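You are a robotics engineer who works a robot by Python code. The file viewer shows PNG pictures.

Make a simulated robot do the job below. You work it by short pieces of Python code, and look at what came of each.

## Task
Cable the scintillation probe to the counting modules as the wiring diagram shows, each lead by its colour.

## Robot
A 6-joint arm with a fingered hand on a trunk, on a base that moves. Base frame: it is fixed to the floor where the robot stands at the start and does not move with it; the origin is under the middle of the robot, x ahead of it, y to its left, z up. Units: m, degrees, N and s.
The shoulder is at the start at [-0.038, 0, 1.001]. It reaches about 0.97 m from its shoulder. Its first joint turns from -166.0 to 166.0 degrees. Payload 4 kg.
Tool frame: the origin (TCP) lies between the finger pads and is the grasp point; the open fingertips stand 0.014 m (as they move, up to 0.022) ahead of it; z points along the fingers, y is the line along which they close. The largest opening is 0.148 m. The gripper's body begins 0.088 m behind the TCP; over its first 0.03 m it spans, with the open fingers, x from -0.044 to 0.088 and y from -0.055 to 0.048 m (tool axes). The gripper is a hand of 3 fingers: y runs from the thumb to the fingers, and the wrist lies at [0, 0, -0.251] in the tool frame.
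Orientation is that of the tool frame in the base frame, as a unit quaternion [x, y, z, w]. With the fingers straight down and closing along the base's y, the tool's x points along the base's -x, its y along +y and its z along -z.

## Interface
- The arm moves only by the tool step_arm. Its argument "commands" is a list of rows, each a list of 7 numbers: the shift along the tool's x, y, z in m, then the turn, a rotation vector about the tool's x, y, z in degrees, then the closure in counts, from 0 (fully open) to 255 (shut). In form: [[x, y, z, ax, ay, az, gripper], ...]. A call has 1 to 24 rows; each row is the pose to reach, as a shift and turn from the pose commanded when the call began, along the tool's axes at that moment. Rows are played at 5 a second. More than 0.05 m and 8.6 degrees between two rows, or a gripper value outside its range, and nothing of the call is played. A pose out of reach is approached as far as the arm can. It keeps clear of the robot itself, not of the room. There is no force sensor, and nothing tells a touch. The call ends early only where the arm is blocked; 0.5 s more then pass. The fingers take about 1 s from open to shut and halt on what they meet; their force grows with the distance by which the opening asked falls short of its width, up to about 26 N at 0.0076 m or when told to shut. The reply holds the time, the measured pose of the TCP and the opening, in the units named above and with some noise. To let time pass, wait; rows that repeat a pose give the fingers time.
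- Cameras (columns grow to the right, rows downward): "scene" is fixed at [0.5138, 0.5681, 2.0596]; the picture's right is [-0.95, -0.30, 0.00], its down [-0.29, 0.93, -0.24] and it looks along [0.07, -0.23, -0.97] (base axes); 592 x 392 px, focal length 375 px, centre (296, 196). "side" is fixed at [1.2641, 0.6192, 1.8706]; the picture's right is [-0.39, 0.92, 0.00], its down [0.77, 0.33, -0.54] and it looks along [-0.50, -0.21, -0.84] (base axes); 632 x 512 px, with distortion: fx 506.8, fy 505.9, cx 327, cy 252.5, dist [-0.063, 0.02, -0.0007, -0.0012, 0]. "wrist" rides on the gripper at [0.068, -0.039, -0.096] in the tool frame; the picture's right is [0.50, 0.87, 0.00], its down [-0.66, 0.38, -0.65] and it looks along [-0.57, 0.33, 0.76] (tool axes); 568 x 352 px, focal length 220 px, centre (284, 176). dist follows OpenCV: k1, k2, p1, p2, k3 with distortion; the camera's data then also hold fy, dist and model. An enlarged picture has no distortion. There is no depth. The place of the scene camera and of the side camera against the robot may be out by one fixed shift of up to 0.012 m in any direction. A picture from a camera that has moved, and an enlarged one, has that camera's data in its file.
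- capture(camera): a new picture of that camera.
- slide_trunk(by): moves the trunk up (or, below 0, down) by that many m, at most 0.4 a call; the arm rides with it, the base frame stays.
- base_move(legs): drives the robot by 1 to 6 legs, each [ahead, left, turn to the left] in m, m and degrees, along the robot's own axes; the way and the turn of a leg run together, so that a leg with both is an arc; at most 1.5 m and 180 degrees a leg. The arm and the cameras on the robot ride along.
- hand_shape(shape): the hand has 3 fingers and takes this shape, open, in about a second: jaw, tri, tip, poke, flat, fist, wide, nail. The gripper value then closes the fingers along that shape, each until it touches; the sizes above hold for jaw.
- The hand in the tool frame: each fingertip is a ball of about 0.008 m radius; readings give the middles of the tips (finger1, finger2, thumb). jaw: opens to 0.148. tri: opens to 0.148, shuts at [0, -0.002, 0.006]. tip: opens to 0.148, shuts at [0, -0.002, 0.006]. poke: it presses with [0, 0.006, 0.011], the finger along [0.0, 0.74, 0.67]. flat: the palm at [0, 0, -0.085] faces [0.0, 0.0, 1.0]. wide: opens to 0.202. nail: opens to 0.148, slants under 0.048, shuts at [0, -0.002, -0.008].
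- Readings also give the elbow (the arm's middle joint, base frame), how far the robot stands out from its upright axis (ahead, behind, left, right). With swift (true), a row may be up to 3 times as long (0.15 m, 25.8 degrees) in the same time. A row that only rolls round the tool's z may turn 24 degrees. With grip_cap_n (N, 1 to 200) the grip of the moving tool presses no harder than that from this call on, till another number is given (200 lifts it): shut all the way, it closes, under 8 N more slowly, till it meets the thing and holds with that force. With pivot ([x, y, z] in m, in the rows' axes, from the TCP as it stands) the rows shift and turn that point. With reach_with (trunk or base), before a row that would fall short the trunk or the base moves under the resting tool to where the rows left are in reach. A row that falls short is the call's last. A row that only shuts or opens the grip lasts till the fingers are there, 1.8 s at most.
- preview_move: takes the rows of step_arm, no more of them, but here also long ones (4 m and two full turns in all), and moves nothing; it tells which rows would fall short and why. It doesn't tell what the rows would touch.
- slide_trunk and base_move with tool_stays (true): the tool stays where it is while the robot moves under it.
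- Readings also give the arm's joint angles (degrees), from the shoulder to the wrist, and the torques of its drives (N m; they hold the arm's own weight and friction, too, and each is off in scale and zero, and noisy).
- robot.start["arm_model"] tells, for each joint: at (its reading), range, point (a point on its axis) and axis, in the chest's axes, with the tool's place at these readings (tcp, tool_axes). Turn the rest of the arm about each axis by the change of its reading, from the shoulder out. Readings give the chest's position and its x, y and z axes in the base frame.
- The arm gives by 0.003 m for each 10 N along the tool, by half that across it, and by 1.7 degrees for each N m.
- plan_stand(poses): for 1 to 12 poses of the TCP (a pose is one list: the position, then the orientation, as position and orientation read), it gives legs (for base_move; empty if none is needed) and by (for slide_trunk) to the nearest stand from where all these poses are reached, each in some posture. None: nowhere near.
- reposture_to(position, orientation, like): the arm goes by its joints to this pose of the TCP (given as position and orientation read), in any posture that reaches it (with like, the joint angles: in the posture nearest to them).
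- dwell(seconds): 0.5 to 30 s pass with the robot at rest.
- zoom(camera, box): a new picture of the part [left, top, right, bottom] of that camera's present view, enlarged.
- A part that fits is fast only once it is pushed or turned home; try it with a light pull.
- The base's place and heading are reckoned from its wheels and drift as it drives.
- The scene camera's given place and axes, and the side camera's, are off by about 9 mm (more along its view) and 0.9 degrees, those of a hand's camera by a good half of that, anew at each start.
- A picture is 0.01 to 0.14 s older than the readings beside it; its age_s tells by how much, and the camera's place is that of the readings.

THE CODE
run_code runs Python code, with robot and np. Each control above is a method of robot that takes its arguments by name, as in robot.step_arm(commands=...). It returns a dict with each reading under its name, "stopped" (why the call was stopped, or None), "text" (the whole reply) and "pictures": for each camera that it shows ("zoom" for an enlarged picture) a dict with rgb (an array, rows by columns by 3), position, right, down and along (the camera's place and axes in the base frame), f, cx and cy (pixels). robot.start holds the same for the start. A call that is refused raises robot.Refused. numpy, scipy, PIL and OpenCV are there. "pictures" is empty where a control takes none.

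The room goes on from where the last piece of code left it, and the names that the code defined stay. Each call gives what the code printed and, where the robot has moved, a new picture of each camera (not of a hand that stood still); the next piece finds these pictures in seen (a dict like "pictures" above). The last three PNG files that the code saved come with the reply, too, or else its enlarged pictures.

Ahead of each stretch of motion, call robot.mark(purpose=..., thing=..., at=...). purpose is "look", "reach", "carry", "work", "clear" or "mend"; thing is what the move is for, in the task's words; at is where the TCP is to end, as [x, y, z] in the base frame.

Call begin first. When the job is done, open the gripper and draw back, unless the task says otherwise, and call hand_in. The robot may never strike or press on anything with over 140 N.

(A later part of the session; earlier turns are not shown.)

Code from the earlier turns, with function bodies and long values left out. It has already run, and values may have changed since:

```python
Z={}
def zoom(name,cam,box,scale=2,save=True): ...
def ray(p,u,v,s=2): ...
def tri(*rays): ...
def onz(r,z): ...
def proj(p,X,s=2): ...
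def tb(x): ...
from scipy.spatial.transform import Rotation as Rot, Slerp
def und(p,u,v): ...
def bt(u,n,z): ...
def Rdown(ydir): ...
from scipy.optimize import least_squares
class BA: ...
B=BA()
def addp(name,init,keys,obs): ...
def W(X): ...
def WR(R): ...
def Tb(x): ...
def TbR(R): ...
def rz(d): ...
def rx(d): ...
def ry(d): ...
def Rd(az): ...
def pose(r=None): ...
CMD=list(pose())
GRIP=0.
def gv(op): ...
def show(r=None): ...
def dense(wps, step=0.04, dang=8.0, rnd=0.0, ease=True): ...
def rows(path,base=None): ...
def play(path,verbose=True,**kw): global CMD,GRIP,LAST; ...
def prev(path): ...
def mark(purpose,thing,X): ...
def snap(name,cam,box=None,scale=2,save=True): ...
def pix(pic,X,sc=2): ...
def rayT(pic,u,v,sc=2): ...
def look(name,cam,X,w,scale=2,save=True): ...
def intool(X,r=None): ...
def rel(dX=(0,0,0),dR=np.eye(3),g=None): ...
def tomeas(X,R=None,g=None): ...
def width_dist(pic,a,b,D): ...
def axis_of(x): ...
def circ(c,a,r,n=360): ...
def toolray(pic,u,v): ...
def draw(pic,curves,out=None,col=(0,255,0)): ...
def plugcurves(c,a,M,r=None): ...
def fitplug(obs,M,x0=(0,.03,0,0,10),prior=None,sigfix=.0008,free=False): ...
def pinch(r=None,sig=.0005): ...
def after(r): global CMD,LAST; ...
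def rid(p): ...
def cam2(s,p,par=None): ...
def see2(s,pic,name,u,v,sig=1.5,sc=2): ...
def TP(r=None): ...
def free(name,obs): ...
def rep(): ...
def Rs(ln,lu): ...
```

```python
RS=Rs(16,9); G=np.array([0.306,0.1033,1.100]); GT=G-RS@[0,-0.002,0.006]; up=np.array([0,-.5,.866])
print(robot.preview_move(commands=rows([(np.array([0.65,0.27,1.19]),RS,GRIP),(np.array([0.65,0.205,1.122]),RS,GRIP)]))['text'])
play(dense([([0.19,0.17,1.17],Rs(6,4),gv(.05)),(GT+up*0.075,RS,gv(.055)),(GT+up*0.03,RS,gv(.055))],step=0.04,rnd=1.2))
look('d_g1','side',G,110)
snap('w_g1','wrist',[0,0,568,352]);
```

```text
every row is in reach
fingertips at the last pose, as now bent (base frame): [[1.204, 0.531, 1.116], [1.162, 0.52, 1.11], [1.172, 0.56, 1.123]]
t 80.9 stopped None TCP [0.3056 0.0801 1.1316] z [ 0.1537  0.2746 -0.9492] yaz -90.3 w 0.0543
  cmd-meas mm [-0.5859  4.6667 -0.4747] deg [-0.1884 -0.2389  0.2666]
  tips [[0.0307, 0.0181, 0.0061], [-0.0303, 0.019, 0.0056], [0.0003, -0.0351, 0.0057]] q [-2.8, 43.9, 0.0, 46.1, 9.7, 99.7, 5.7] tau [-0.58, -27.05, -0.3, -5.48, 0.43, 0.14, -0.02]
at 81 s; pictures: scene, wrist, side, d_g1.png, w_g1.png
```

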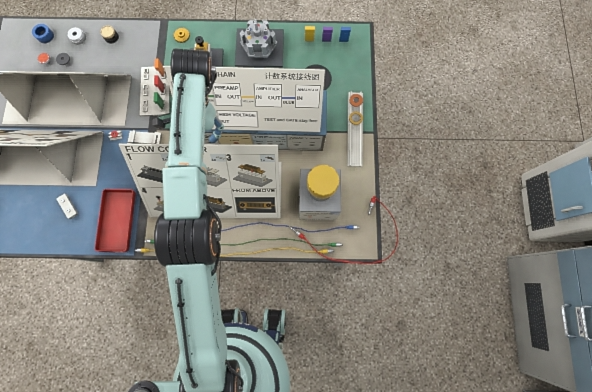

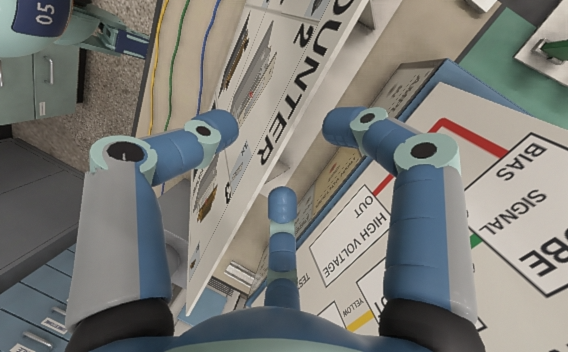

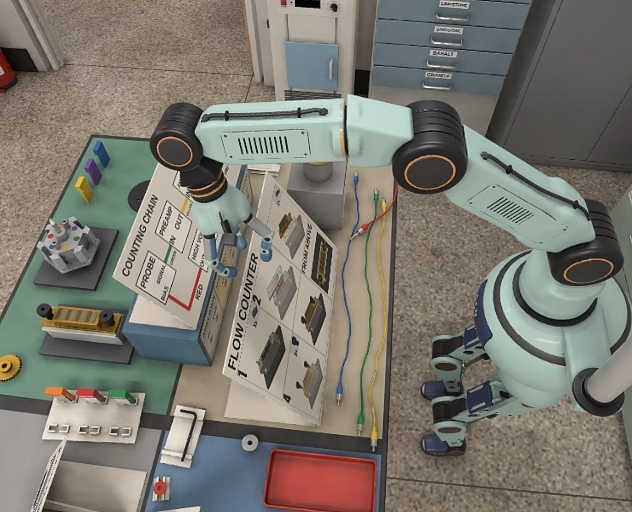

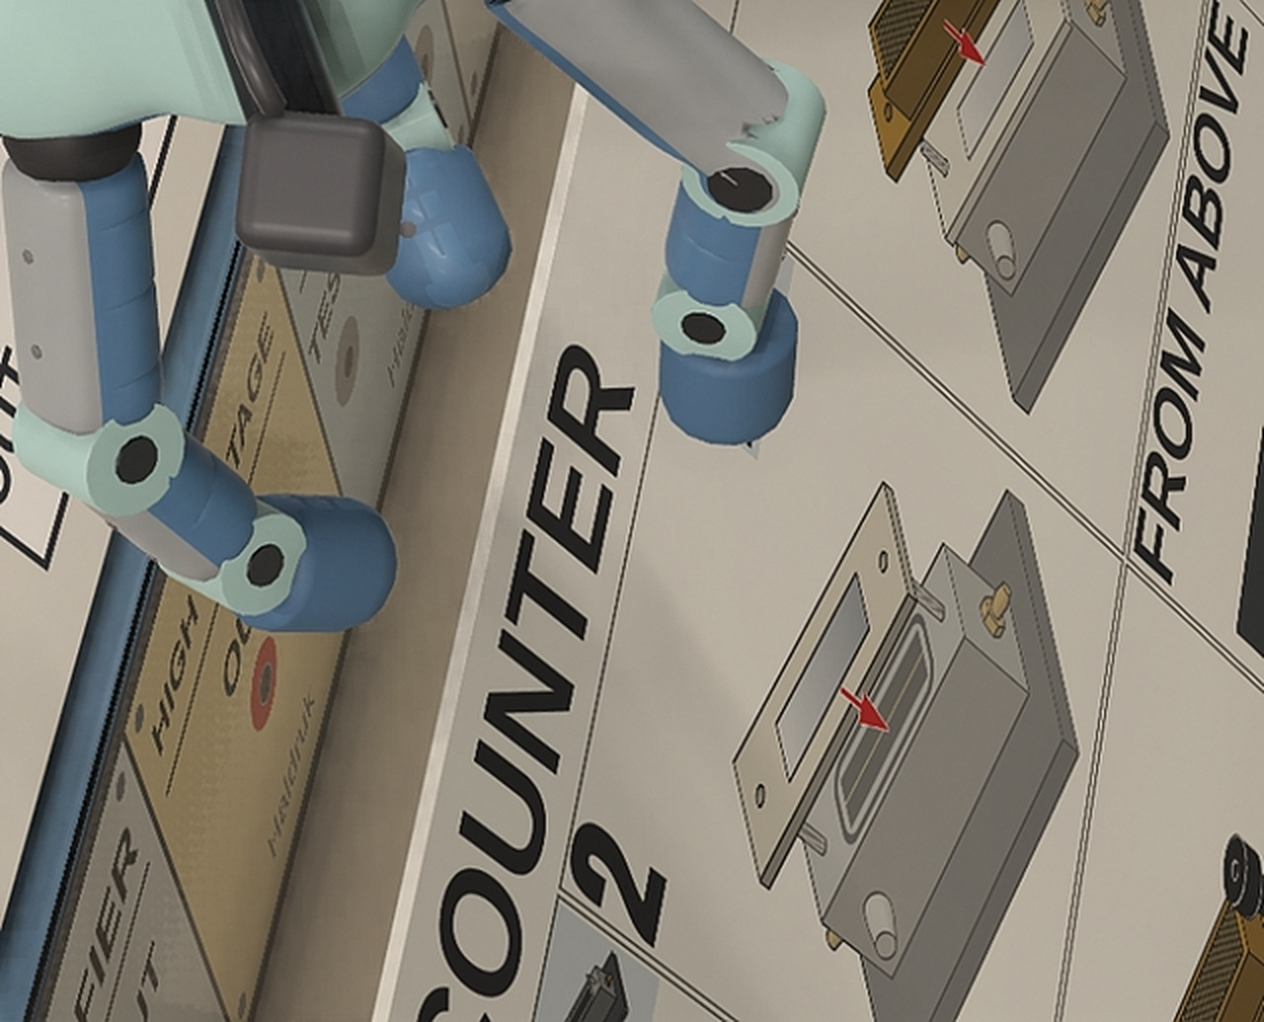

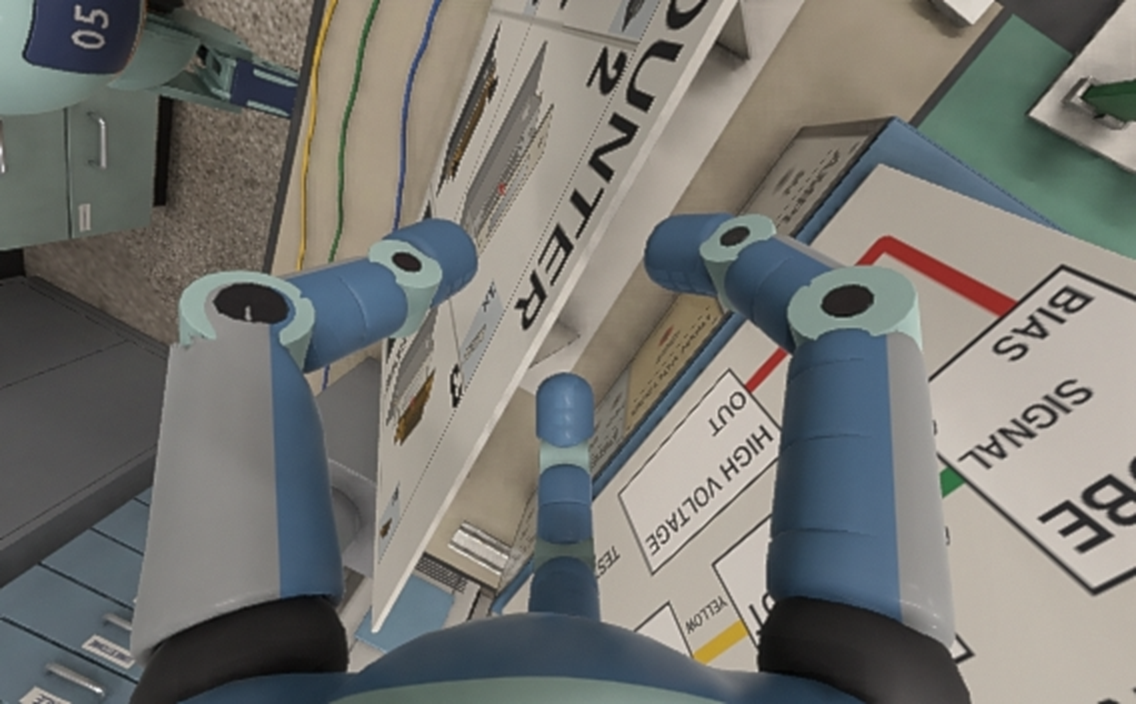

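```python
free('h17a',[('w_g1',734,236,1.5),('d_g1',265,565,2)]);free('h17b',[('w_g1',406,261,1.5),('d_g1',703,327,2)]);free('h17c',[('w_g1',847,300,1.5),('d_g1',136,460,2)])
addp('bin top ff',0,0,[('w_g1',893,117,2)]);addp('bin bot ff',0,0,[('w_g1',800,127,2)]);addp('hv out',0,0,[('d_g1',264,684,2)]);addp('test',0,0,[('d_g1',346,361,2)])
B.solve(2.5); show()
print('sign corner seen (374,632)',pix('w_g1',[.0969,.0868,1.1238]),'edge',pix('w_g1',[[.3,.0882,1.124],[.35,.0885,1.124]]))
for k in ['h17a','h17b','h17c']: print(k,intool(B.X(k))*1000)
```

```text
d_h2 fix px [ 0.7 12.2] mm [0.2 2.7]
cost 69.7 n 348
scene [-11.2629   4.7848   3.2474] [-0.3976  0.0013 -0.211 ]
side [-2.1522 -0.6388 -4.0252] [0.4757 0.6701 0.1965]
wrist [ 2.1008  4.9022 -3.3334] [ 0.1139 -0.4471  0.5491]
t 80.9 stopped None TCP [0.3052 0.0811 1.1316] z [ 0.1535  0.2748 -0.9492] yaz -90.3 w 0.0543
  cmd-meas mm [-0.5895  4.6662 -0.4747] deg [-0.1882 -0.239   0.2666]
  tips [[0.0307, 0.0181, 0.0061], [-0.0303, 0.019, 0.0056], [0.0003, -0.0351, 0.0057]] q [-2.8, 43.9, 0.0, 46.1, 9.7, 99.7, 5.7] tau [-0.58, -27.05, -0.3, -5.48, 0.43, 0.14, -0.02]
sign corner seen (374,632) [368.3831 629.148 ] edge [[546.2436 318.1752]
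 [634.2546 164.6508]]
h17a [ 47.0211  15.549  -10.5251]
h17b [  7.9798 -45.8678 -14.6543]
h17c [ 55.0872  19.2387 -43.3377]
at 81 s; pictures: none, as the robot has not moved
```

```python
path=dense([tomeas(GT,g=gv(.035))],step=0.012)
play(path+[(path[-1][0],path[-1][1],255)],grip_cap_n=40)
look('d_g2','side',G,130)
snap('w_g2','wrist',[0,0,568,352]);
```

```text
t 83.7 stopped None TCP [0.3041 0.1009 1.1048] z [ 0.1516  0.2751 -0.9494] yaz -90.3 w 0.006
  cmd-meas mm [ 0.7397  3.4094 -0.0635] deg [-0.2064 -0.3507  0.2495]
  tips [[0.0063, 0.0063, 0.0067], [-0.0128, 0.0079, 0.004], [-0.0009, -0.0078, 0.0062]] q [-2.8, 39.9, 0.0, 58.2, 9.5, 91.7, 4.4] tau [-0.75, -27.08, -0.35, -5.64, 0.38, 0.19, 0.01]
at 84 s; pictures: scene, wrist, side, d_g2.png, w_g2.png
```

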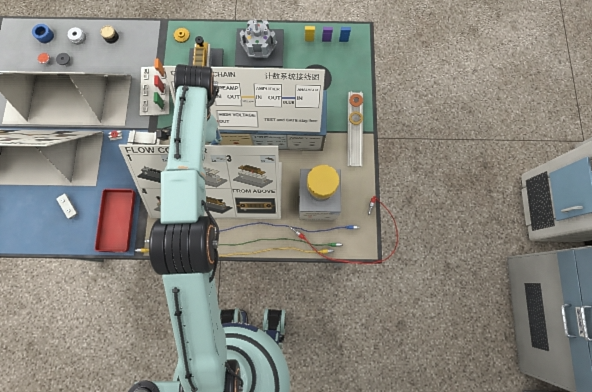

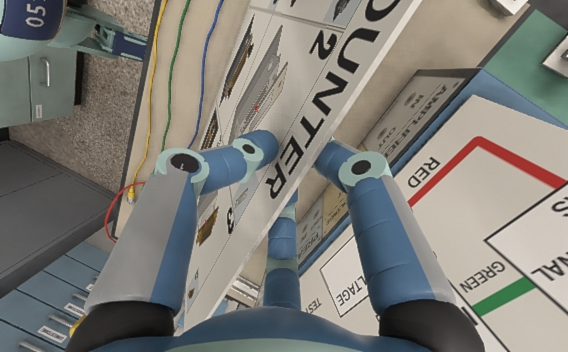

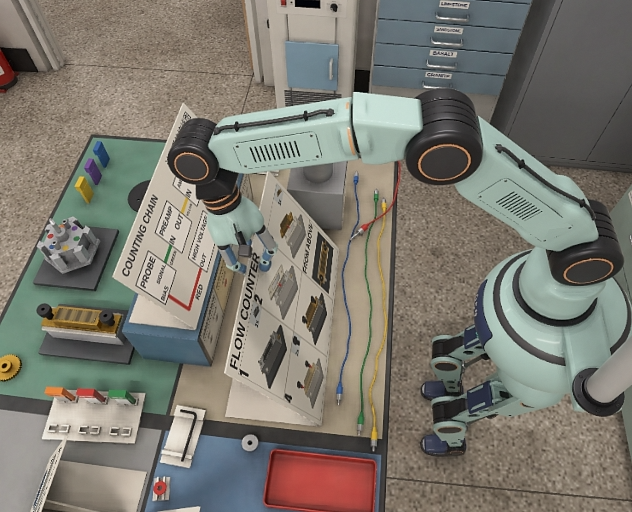

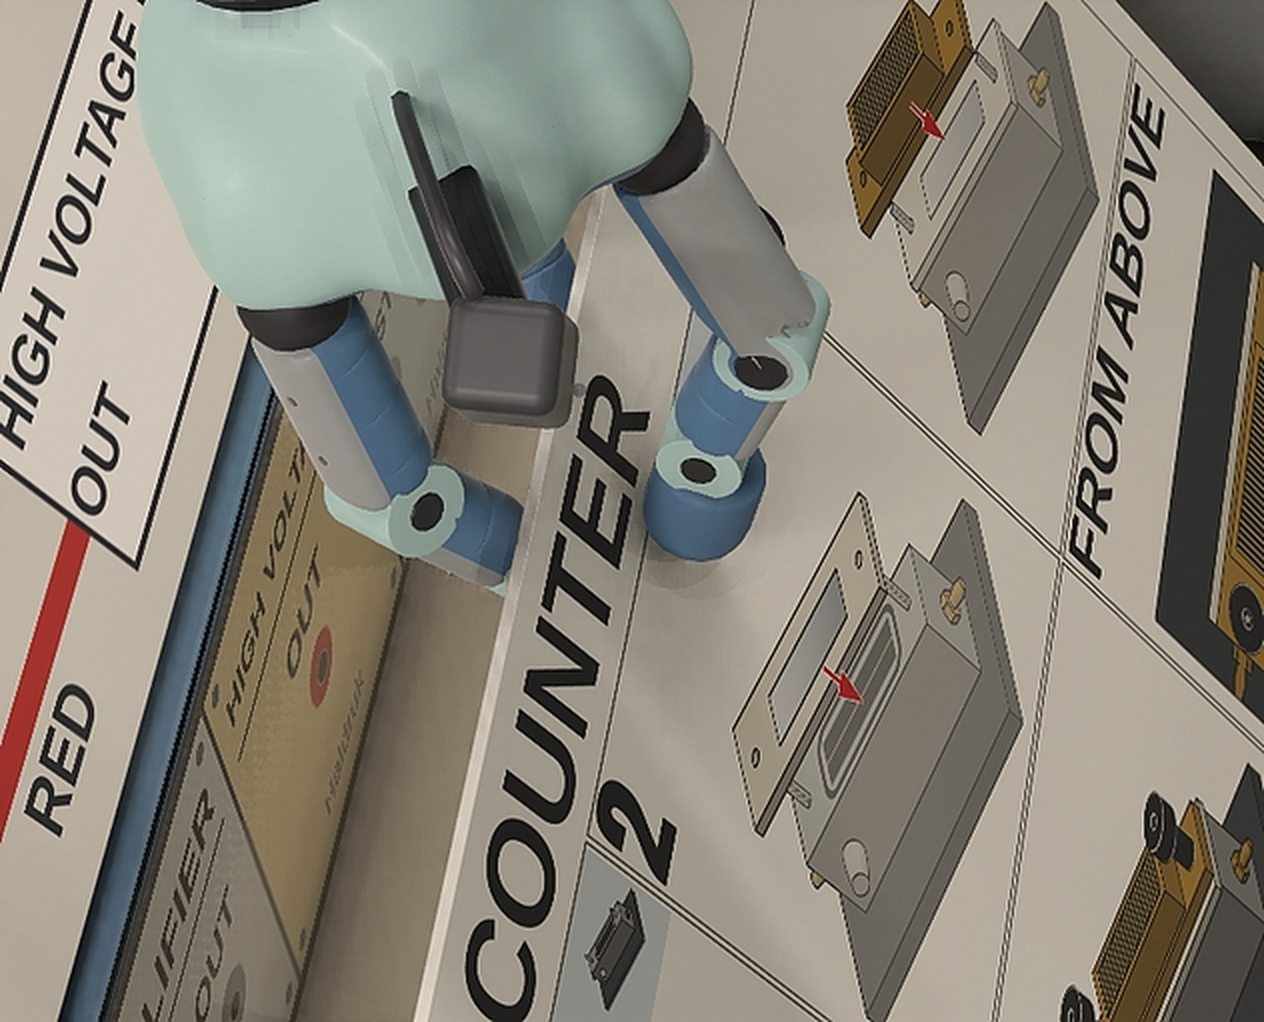

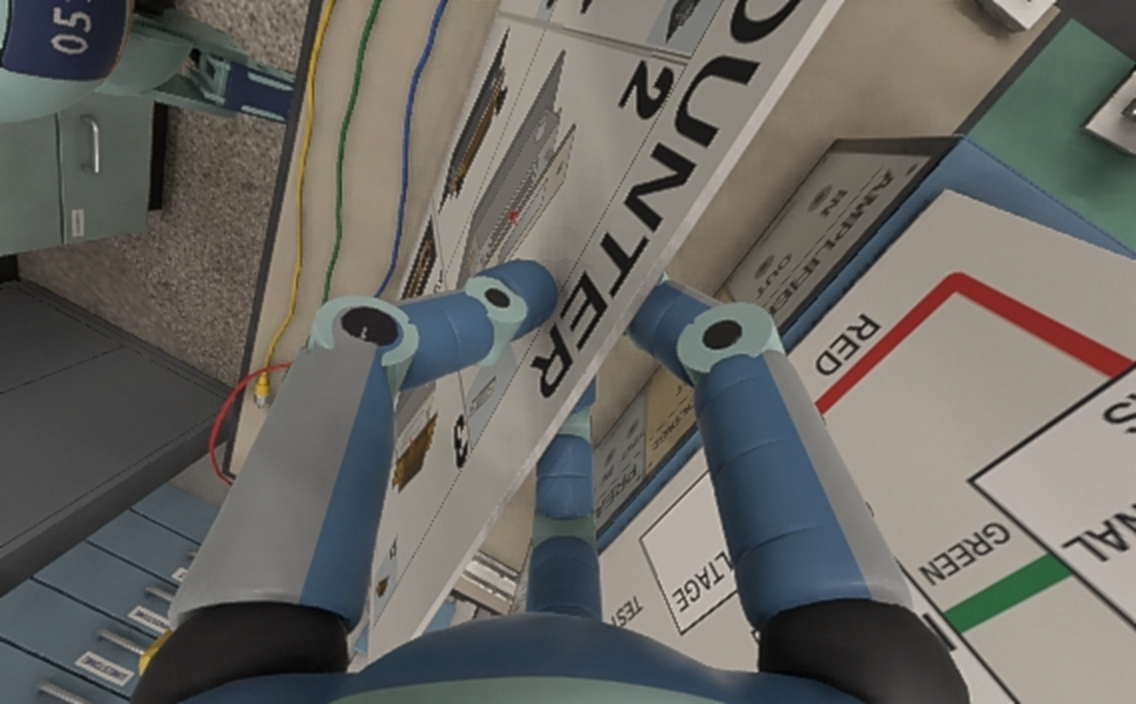

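```python
mark('carry','FLOW COUNTER sign, aside onto the empty tray',[0.65,0.205,1.125])
p0,R0_,_=rel(); E=np.array([p0[0],0.237,0.861])
def tip(a,E=E,p0=p0,R0_=R0_): return (E+rx(-a)@(p0-E),rx(-a)@R0_,255)
w=[tip(a) for a in (4,8,12)]; w.append((w[-1][0]+[0,0.004,0.03],w[-1][1],255))
play(dense(w,step=0.014,rnd=0.8))
snap('d_g3','side',[170,130,430,470]);
snap('w_g3','wrist',[0,0,568,352]);
```

```text
t 85.7 stopped None TCP [0.304  0.1583 1.1591] z [ 0.1549  0.0771 -0.9849] yaz -89.8 w 0.0051
  cmd-meas mm [ 0.8128  3.5797 -2.0923] deg [-0.4453 -0.0639 -0.1424]
  tips [[0.0015, 0.0049, 0.0042], [-0.0061, 0.006, 0.0022], [-0.0007, -0.0066, 0.0059]] q [-3.6, 19.0, 0.0, 83.4, 9.1, 75.8, 2.3] tau [-0.64, -20.7, 0.0, -6.43, 0.5, 0.08, 0.09]
at 86 s; pictures: scene, wrist, side, d_g3.png, w_g3.png
```

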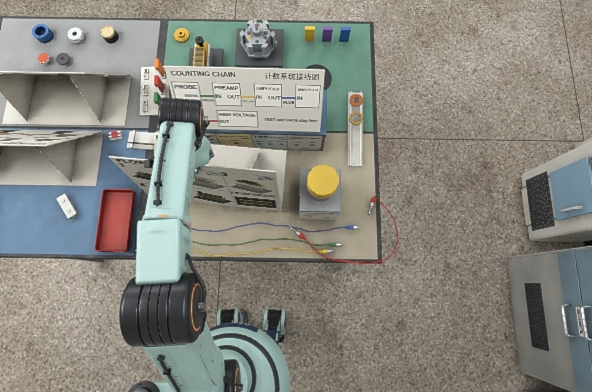

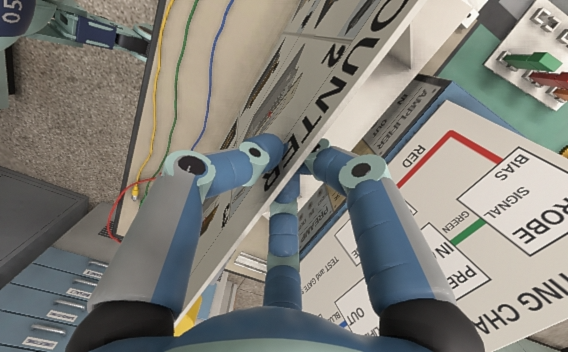

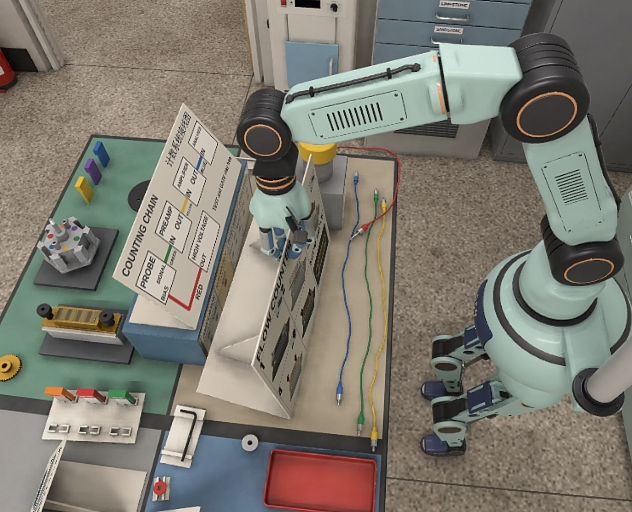

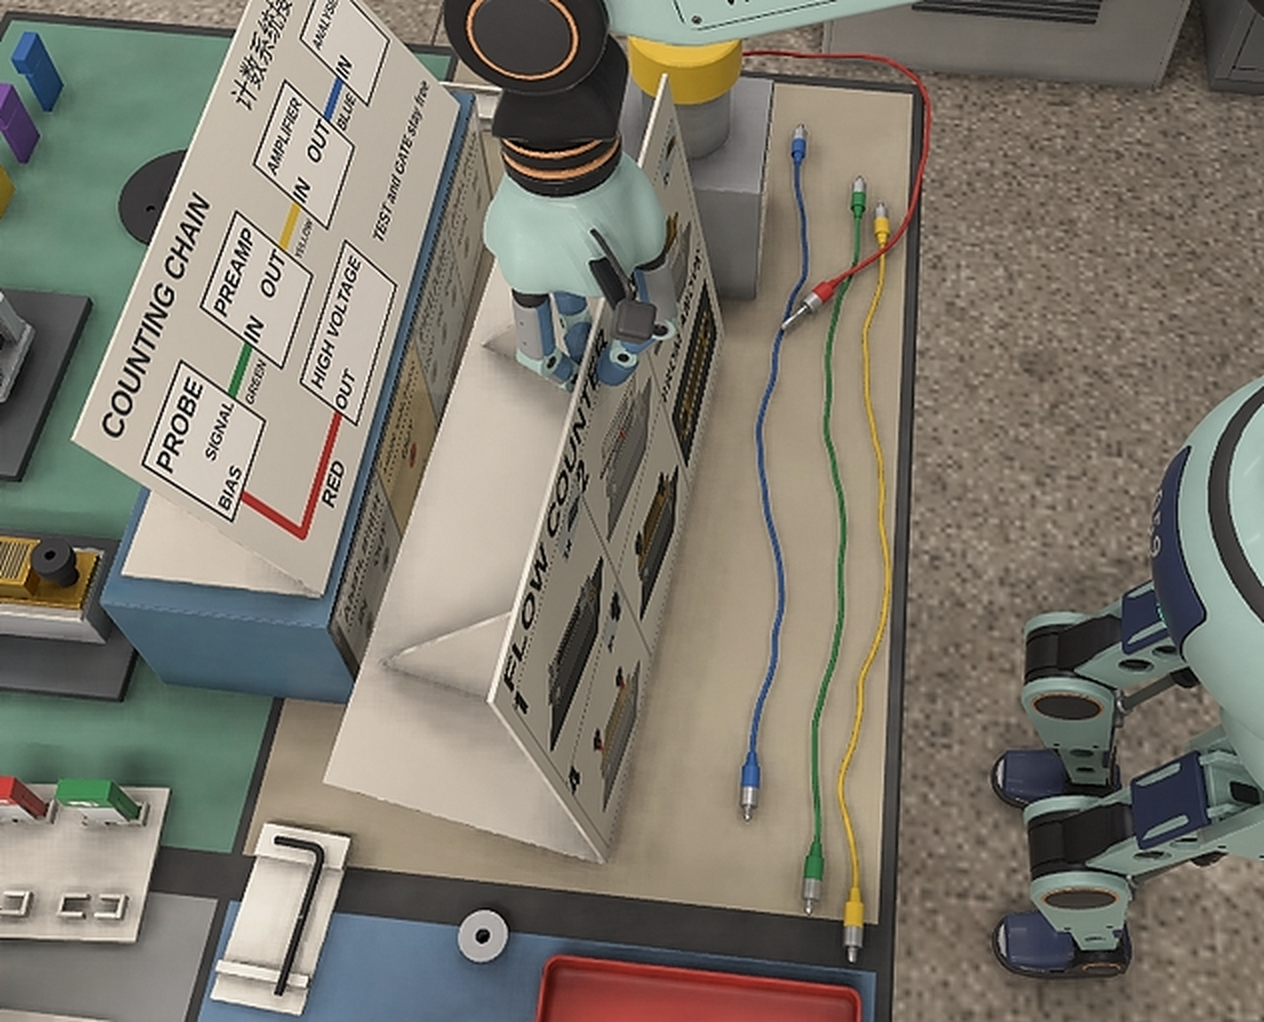

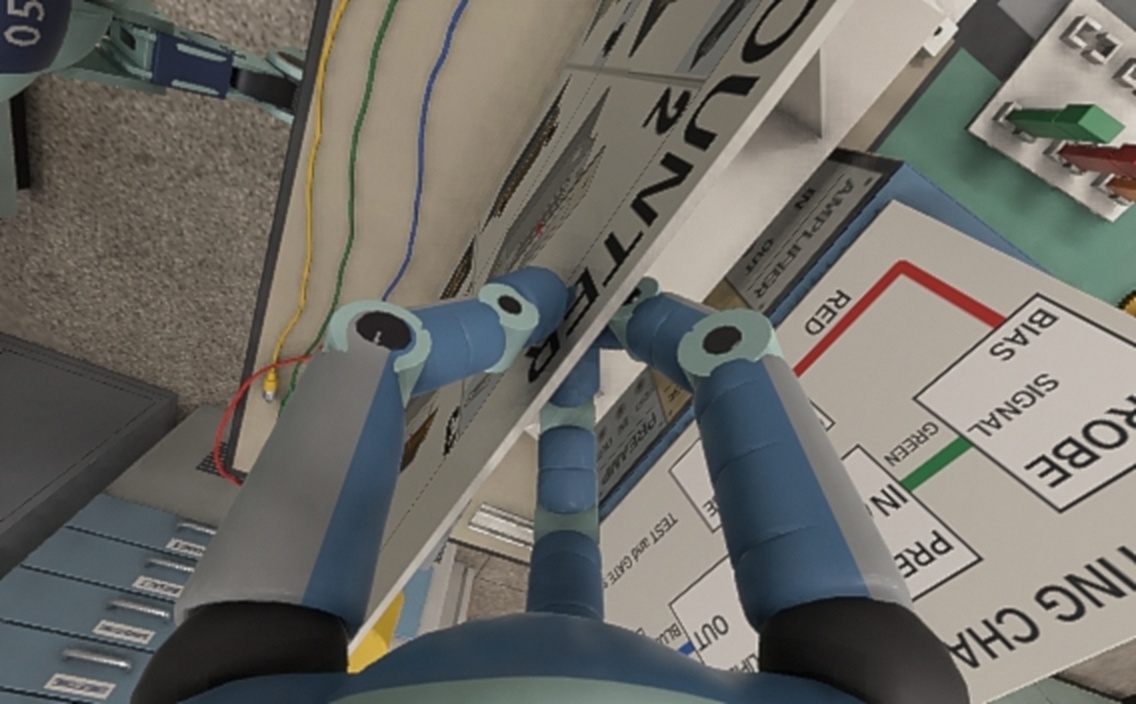

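```python
SG={'tf':[.209,-.1485,.263],'tn':[-.209,-.1485,.263],'bf':[.209,0,.003],'bn':[-.209,0,.003],'ff':[.209,-.19,.002],'fn':[-.209,-.19,.002]}
def fitsign(obs,x0=(0.306,0.237,0.861,0,0,0)):
    def f(x):
        R=Rot.from_euler('xyz',x[3:],degrees=True).as_matrix()
        return np.concatenate([(pix(p,x[:3]+R@SG[k])-[u,v])/Z[p]['f']*500 for p,k,u,v in obs])
    r=least_squares(f,x0,x_scale=[.01]*3+[1]*3); R=Rot.from_euler('xyz',r.x[3:],degrees=True).as_matrix()
    print('sign',r.x,'res mm',np.round(r.fun,1)); 
    for k in SG: print(k,r.x[:3]+R@SG[k])
    return r.x[:3],R
snap('s_g3','scene',[95,120,315,240]);
snap('w_g3b','wrist',[200,90,400,214]);
```

```text
at 86 s; pictures: s_g3.png, w_g3b.png
```

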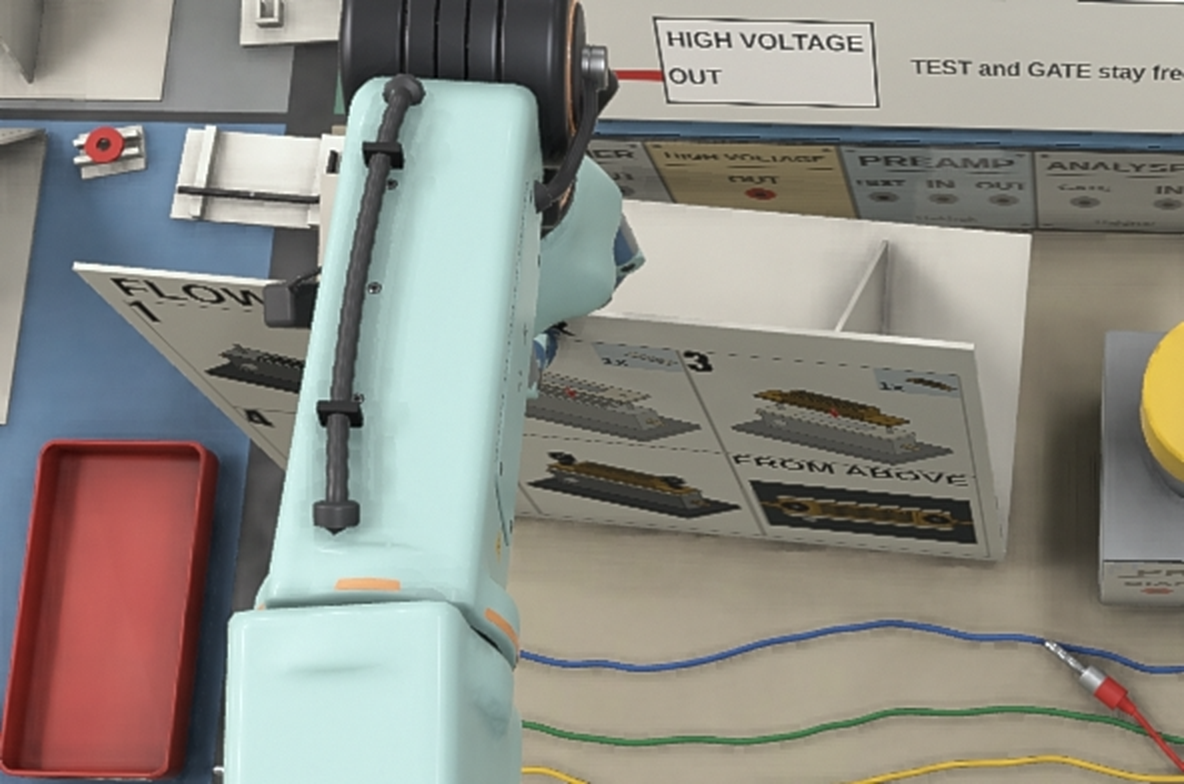

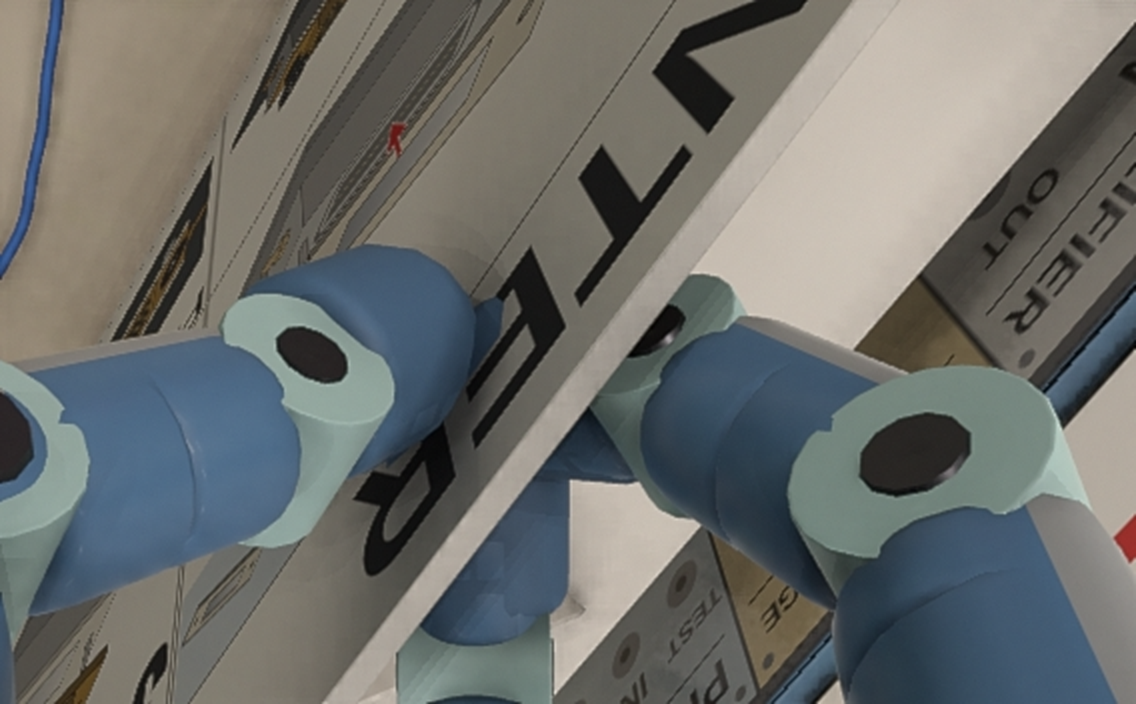

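```python
SP,SR=fitsign([('d_g3','tf',489,700),('d_g3','tn',666,74),('d_g3','bf',606,862),('d_g3','ff',325,780),('s_g3','tf',74,263),('s_g3','tn',973,344),('s_g3','bn',1000,560),('s_g3','fn',1032,235)],(0.3,0.2,0.88,-20,0,-4))
p,R=TP(); print('TCP in sign',SR.T@(p-SP), 'ball',SR.T@(p+R@[0,-.001,.004]-SP))
```

```text
sign [  0.3006   0.1968   0.8765 -21.9267   1.6215  -4.5721] res mm [-0.  -0.5 -0.9 -0.7 -0.5  0.6 -0.5  0.6 -0.1  0.4 -0.7  0.7  2.1  0.1 -0.8  0.9]
tf [0.5141 0.14   1.1699]
tn [0.0976 0.1733 1.1817]
bf [0.509  0.1812 0.8734]
bn [0.0925 0.2146 0.8852]
ff [0.4969 0.005  0.9434]
fn [0.0804 0.0383 0.9552]
TCP in sign [-0.0015 -0.1409  0.248 ] ball [-0.0009 -0.1382  0.2449]
at 86 s; pictures: none, as the robot has not moved
```

```python
Rh=rz(4.6)@TbR(CMD[1]); off=Tb(CMD[0])-TP()[0]
play(dense([(np.array([0.325,0.235,1.197])+off,rz(2)@TbR(CMD[1]),255),(np.array([0.47,0.297,1.2])+off,Rh,255),(np.array([0.65,0.297,1.195])+off,Rh,255)],step=0.022,rnd=2.5))
snap('d_g4','side',[170,280,450,512]);
snap('s_g4','scene',[0,140,240,300]);
snap('w_g4b','wrist',[200,90,400,214]);
```

```text
t 90.2 stopped None TCP [0.6527 0.2973 1.1941] z [ 0.1462  0.0855 -0.9855] yaz -85.5 w 0.0053
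  cmd-meas mm [-1.9241  3.3183 -1.1923] deg [-0.2659 -0.2429  0.1529]
  tips [[0.0032, 0.0041, 0.0054], [-0.0061, 0.006, 0.0022], [-0.0007, -0.0066, 0.0059]] q [-46.1, 23.7, 0.0, 72.8, 5.3, 76.8, 41.9] tau [-1.56, -23.14, -0.48, -6.38, 0.64, -0.12, 0.03]
at 90 s; pictures: scene, wrist, side, d_g4.png, s_g4.png, w_g4b.png
```

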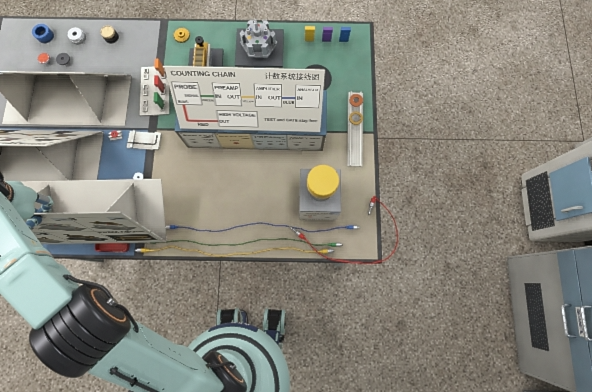

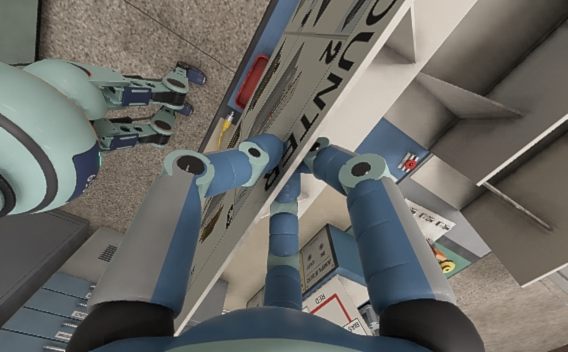

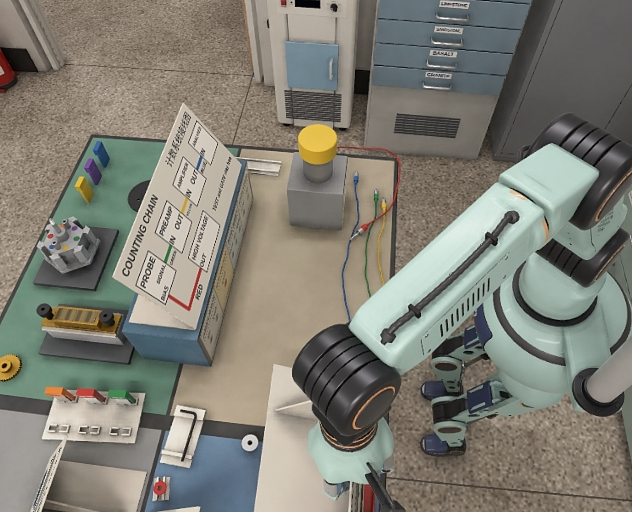

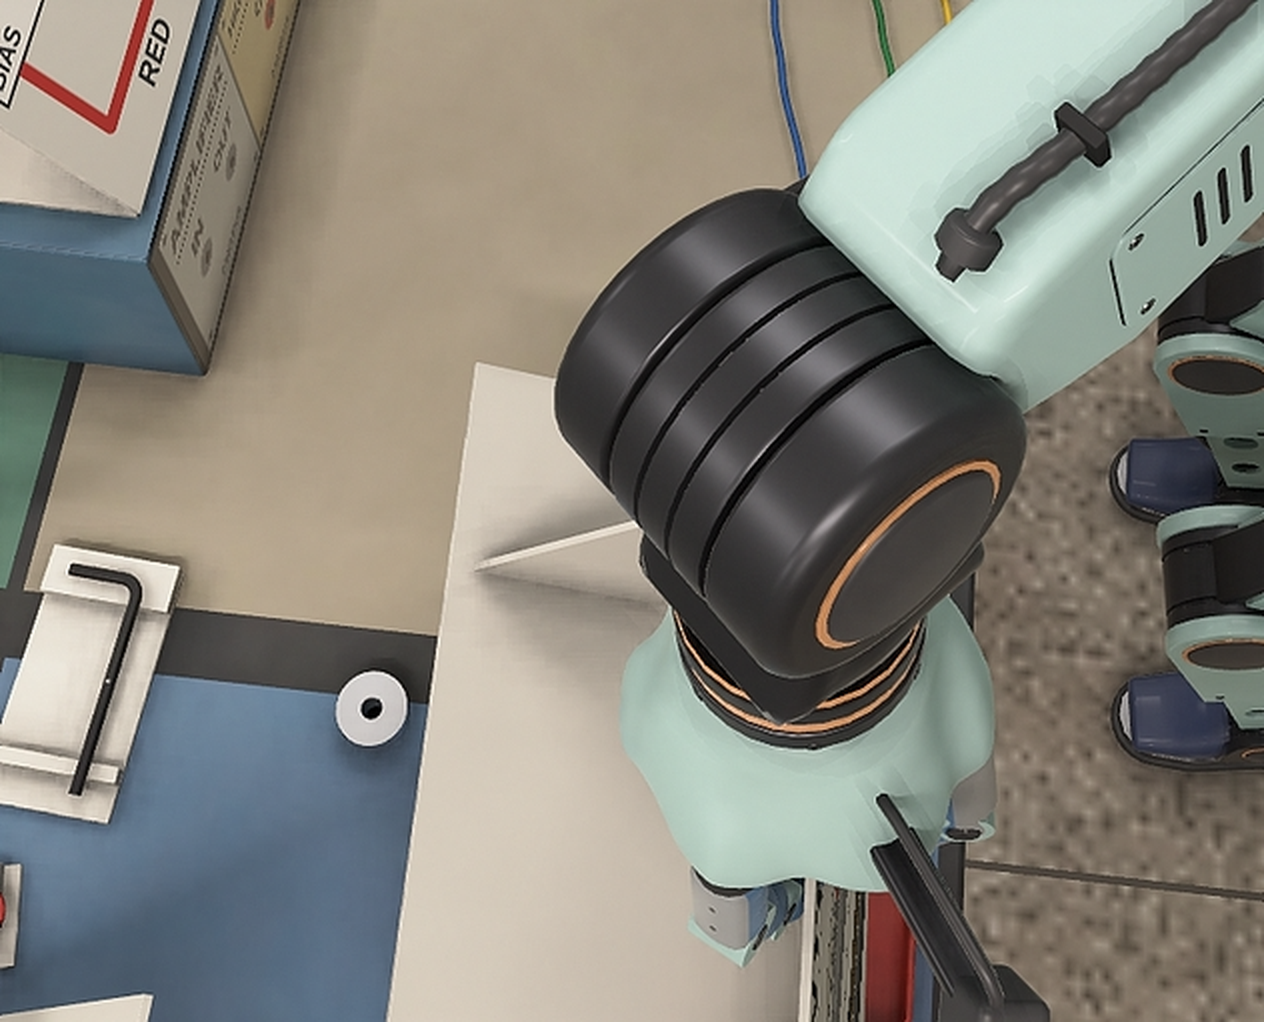

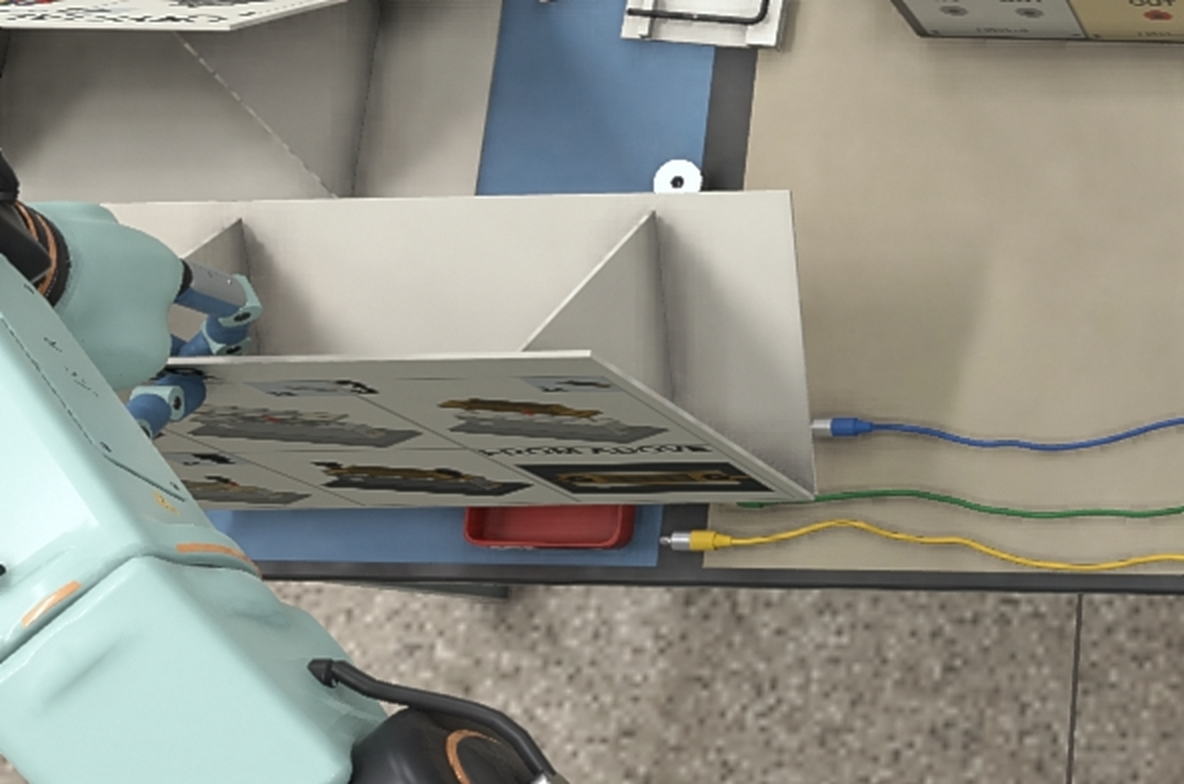

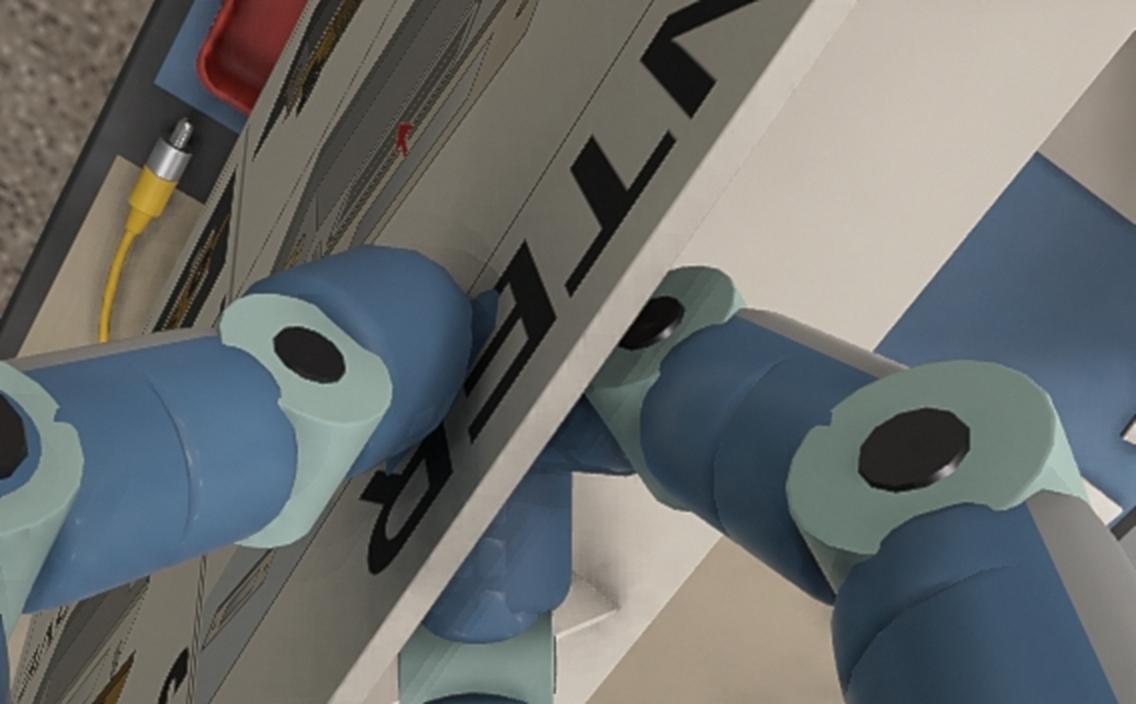

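```python
SG['g1']=[-.1254,-.18,.002];SG['g2']=[.1254,-.18,.002]
SP,SR=fitsign([('s_g4','tn',590,352),('s_g4','bn',813,497),('s_g4','fn',790,191),('d_g4','fn',476,362),('d_g4','g1',476,570),('s_g4','g1',654,212),('s_g4','g2',241,218)],(0.65,0.33,0.91,-22,0,0))
p,R=TP(); print('TCP in sign',SR.T@(p-SP))
```

```text
sign [  0.6459   0.3285   0.9111 -23.1257   1.2466   2.0569] res mm [ 0.  -0.1  0.6  0.3 -0.2  0.4  0.9  0.9 -0.7 -0.9 -0.5 -0.7  0.1  0.1]
tf [0.8624 0.3029 1.2067]
tn [0.4448 0.2879 1.2158]
bf [0.8547 0.3371 0.9093]
bn [0.4371 0.3221 0.9184]
ff [0.8626 0.1622 0.983 ]
fn [0.445  0.1472 0.9921]
g1 [0.5281 0.1594 0.9863]
g2 [0.7787 0.1684 0.9809]
TCP in sign [-0.0004 -0.1401  0.248 ]
at 90 s; pictures: none, as the robot has not moved
```

```python
p,R=TP(); off=Tb(CMD[0])-p; loc=SR.T@(p-SP); E=np.array([0.648,0.337,0.880]); Rh=rz(-2)@TbR(CMD[1])
w=[(E+rx(-23.1)@ry(1.2)@loc+off+[0,0,0.004],Rh,255)]
for a in (20,15,10,5,0): w.append((E+rx(-a)@loc+off+[0,0,-0.001],rx((23-a)*0.5)@Rh,255))
print(w[-1][0]); path=dense(w,step=0.012,rnd=0.6); prev(path)
play(path)
snap('d_g5','side',[170,280,450,512]);
snap('s_g5','scene',[0,140,240,300]);
snap('w_g5','wrist',[0,0,568,352]);
```

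```text
[0.6457 0.2002 1.1258]
every row is in reach
fingertips at the last pose, as now bent (base frame): [[1.182, 0.526, 1.121], [1.172, 0.522, 1.121], [1.175, 0.537, 1.123]]
t 93.4 stopped None TCP [0.6453 0.1992 1.1329] z [ 0.1557  0.2734 -0.9492] yaz -87.3 w 0.0063
  cmd-meas mm [ 0.3572  1.096  -7.1264] deg [-0.1556  0.1549  0.0444]
  tips [[0.0029, 0.0064, 0.0048], [-0.0065, 0.0069, 0.0017], [0.0, -0.006, 0.0038]] q [-35.4, 46.1, 0.0, 43.8, 13.5, 92.8, 35.0] tau [1.28, -19.03, -0.49, -3.13, -1.96, -0.6, 0.06]
at 93 s; pictures: scene, wrist, side, d_g5.png, s_g5.png, w_g5.png
```

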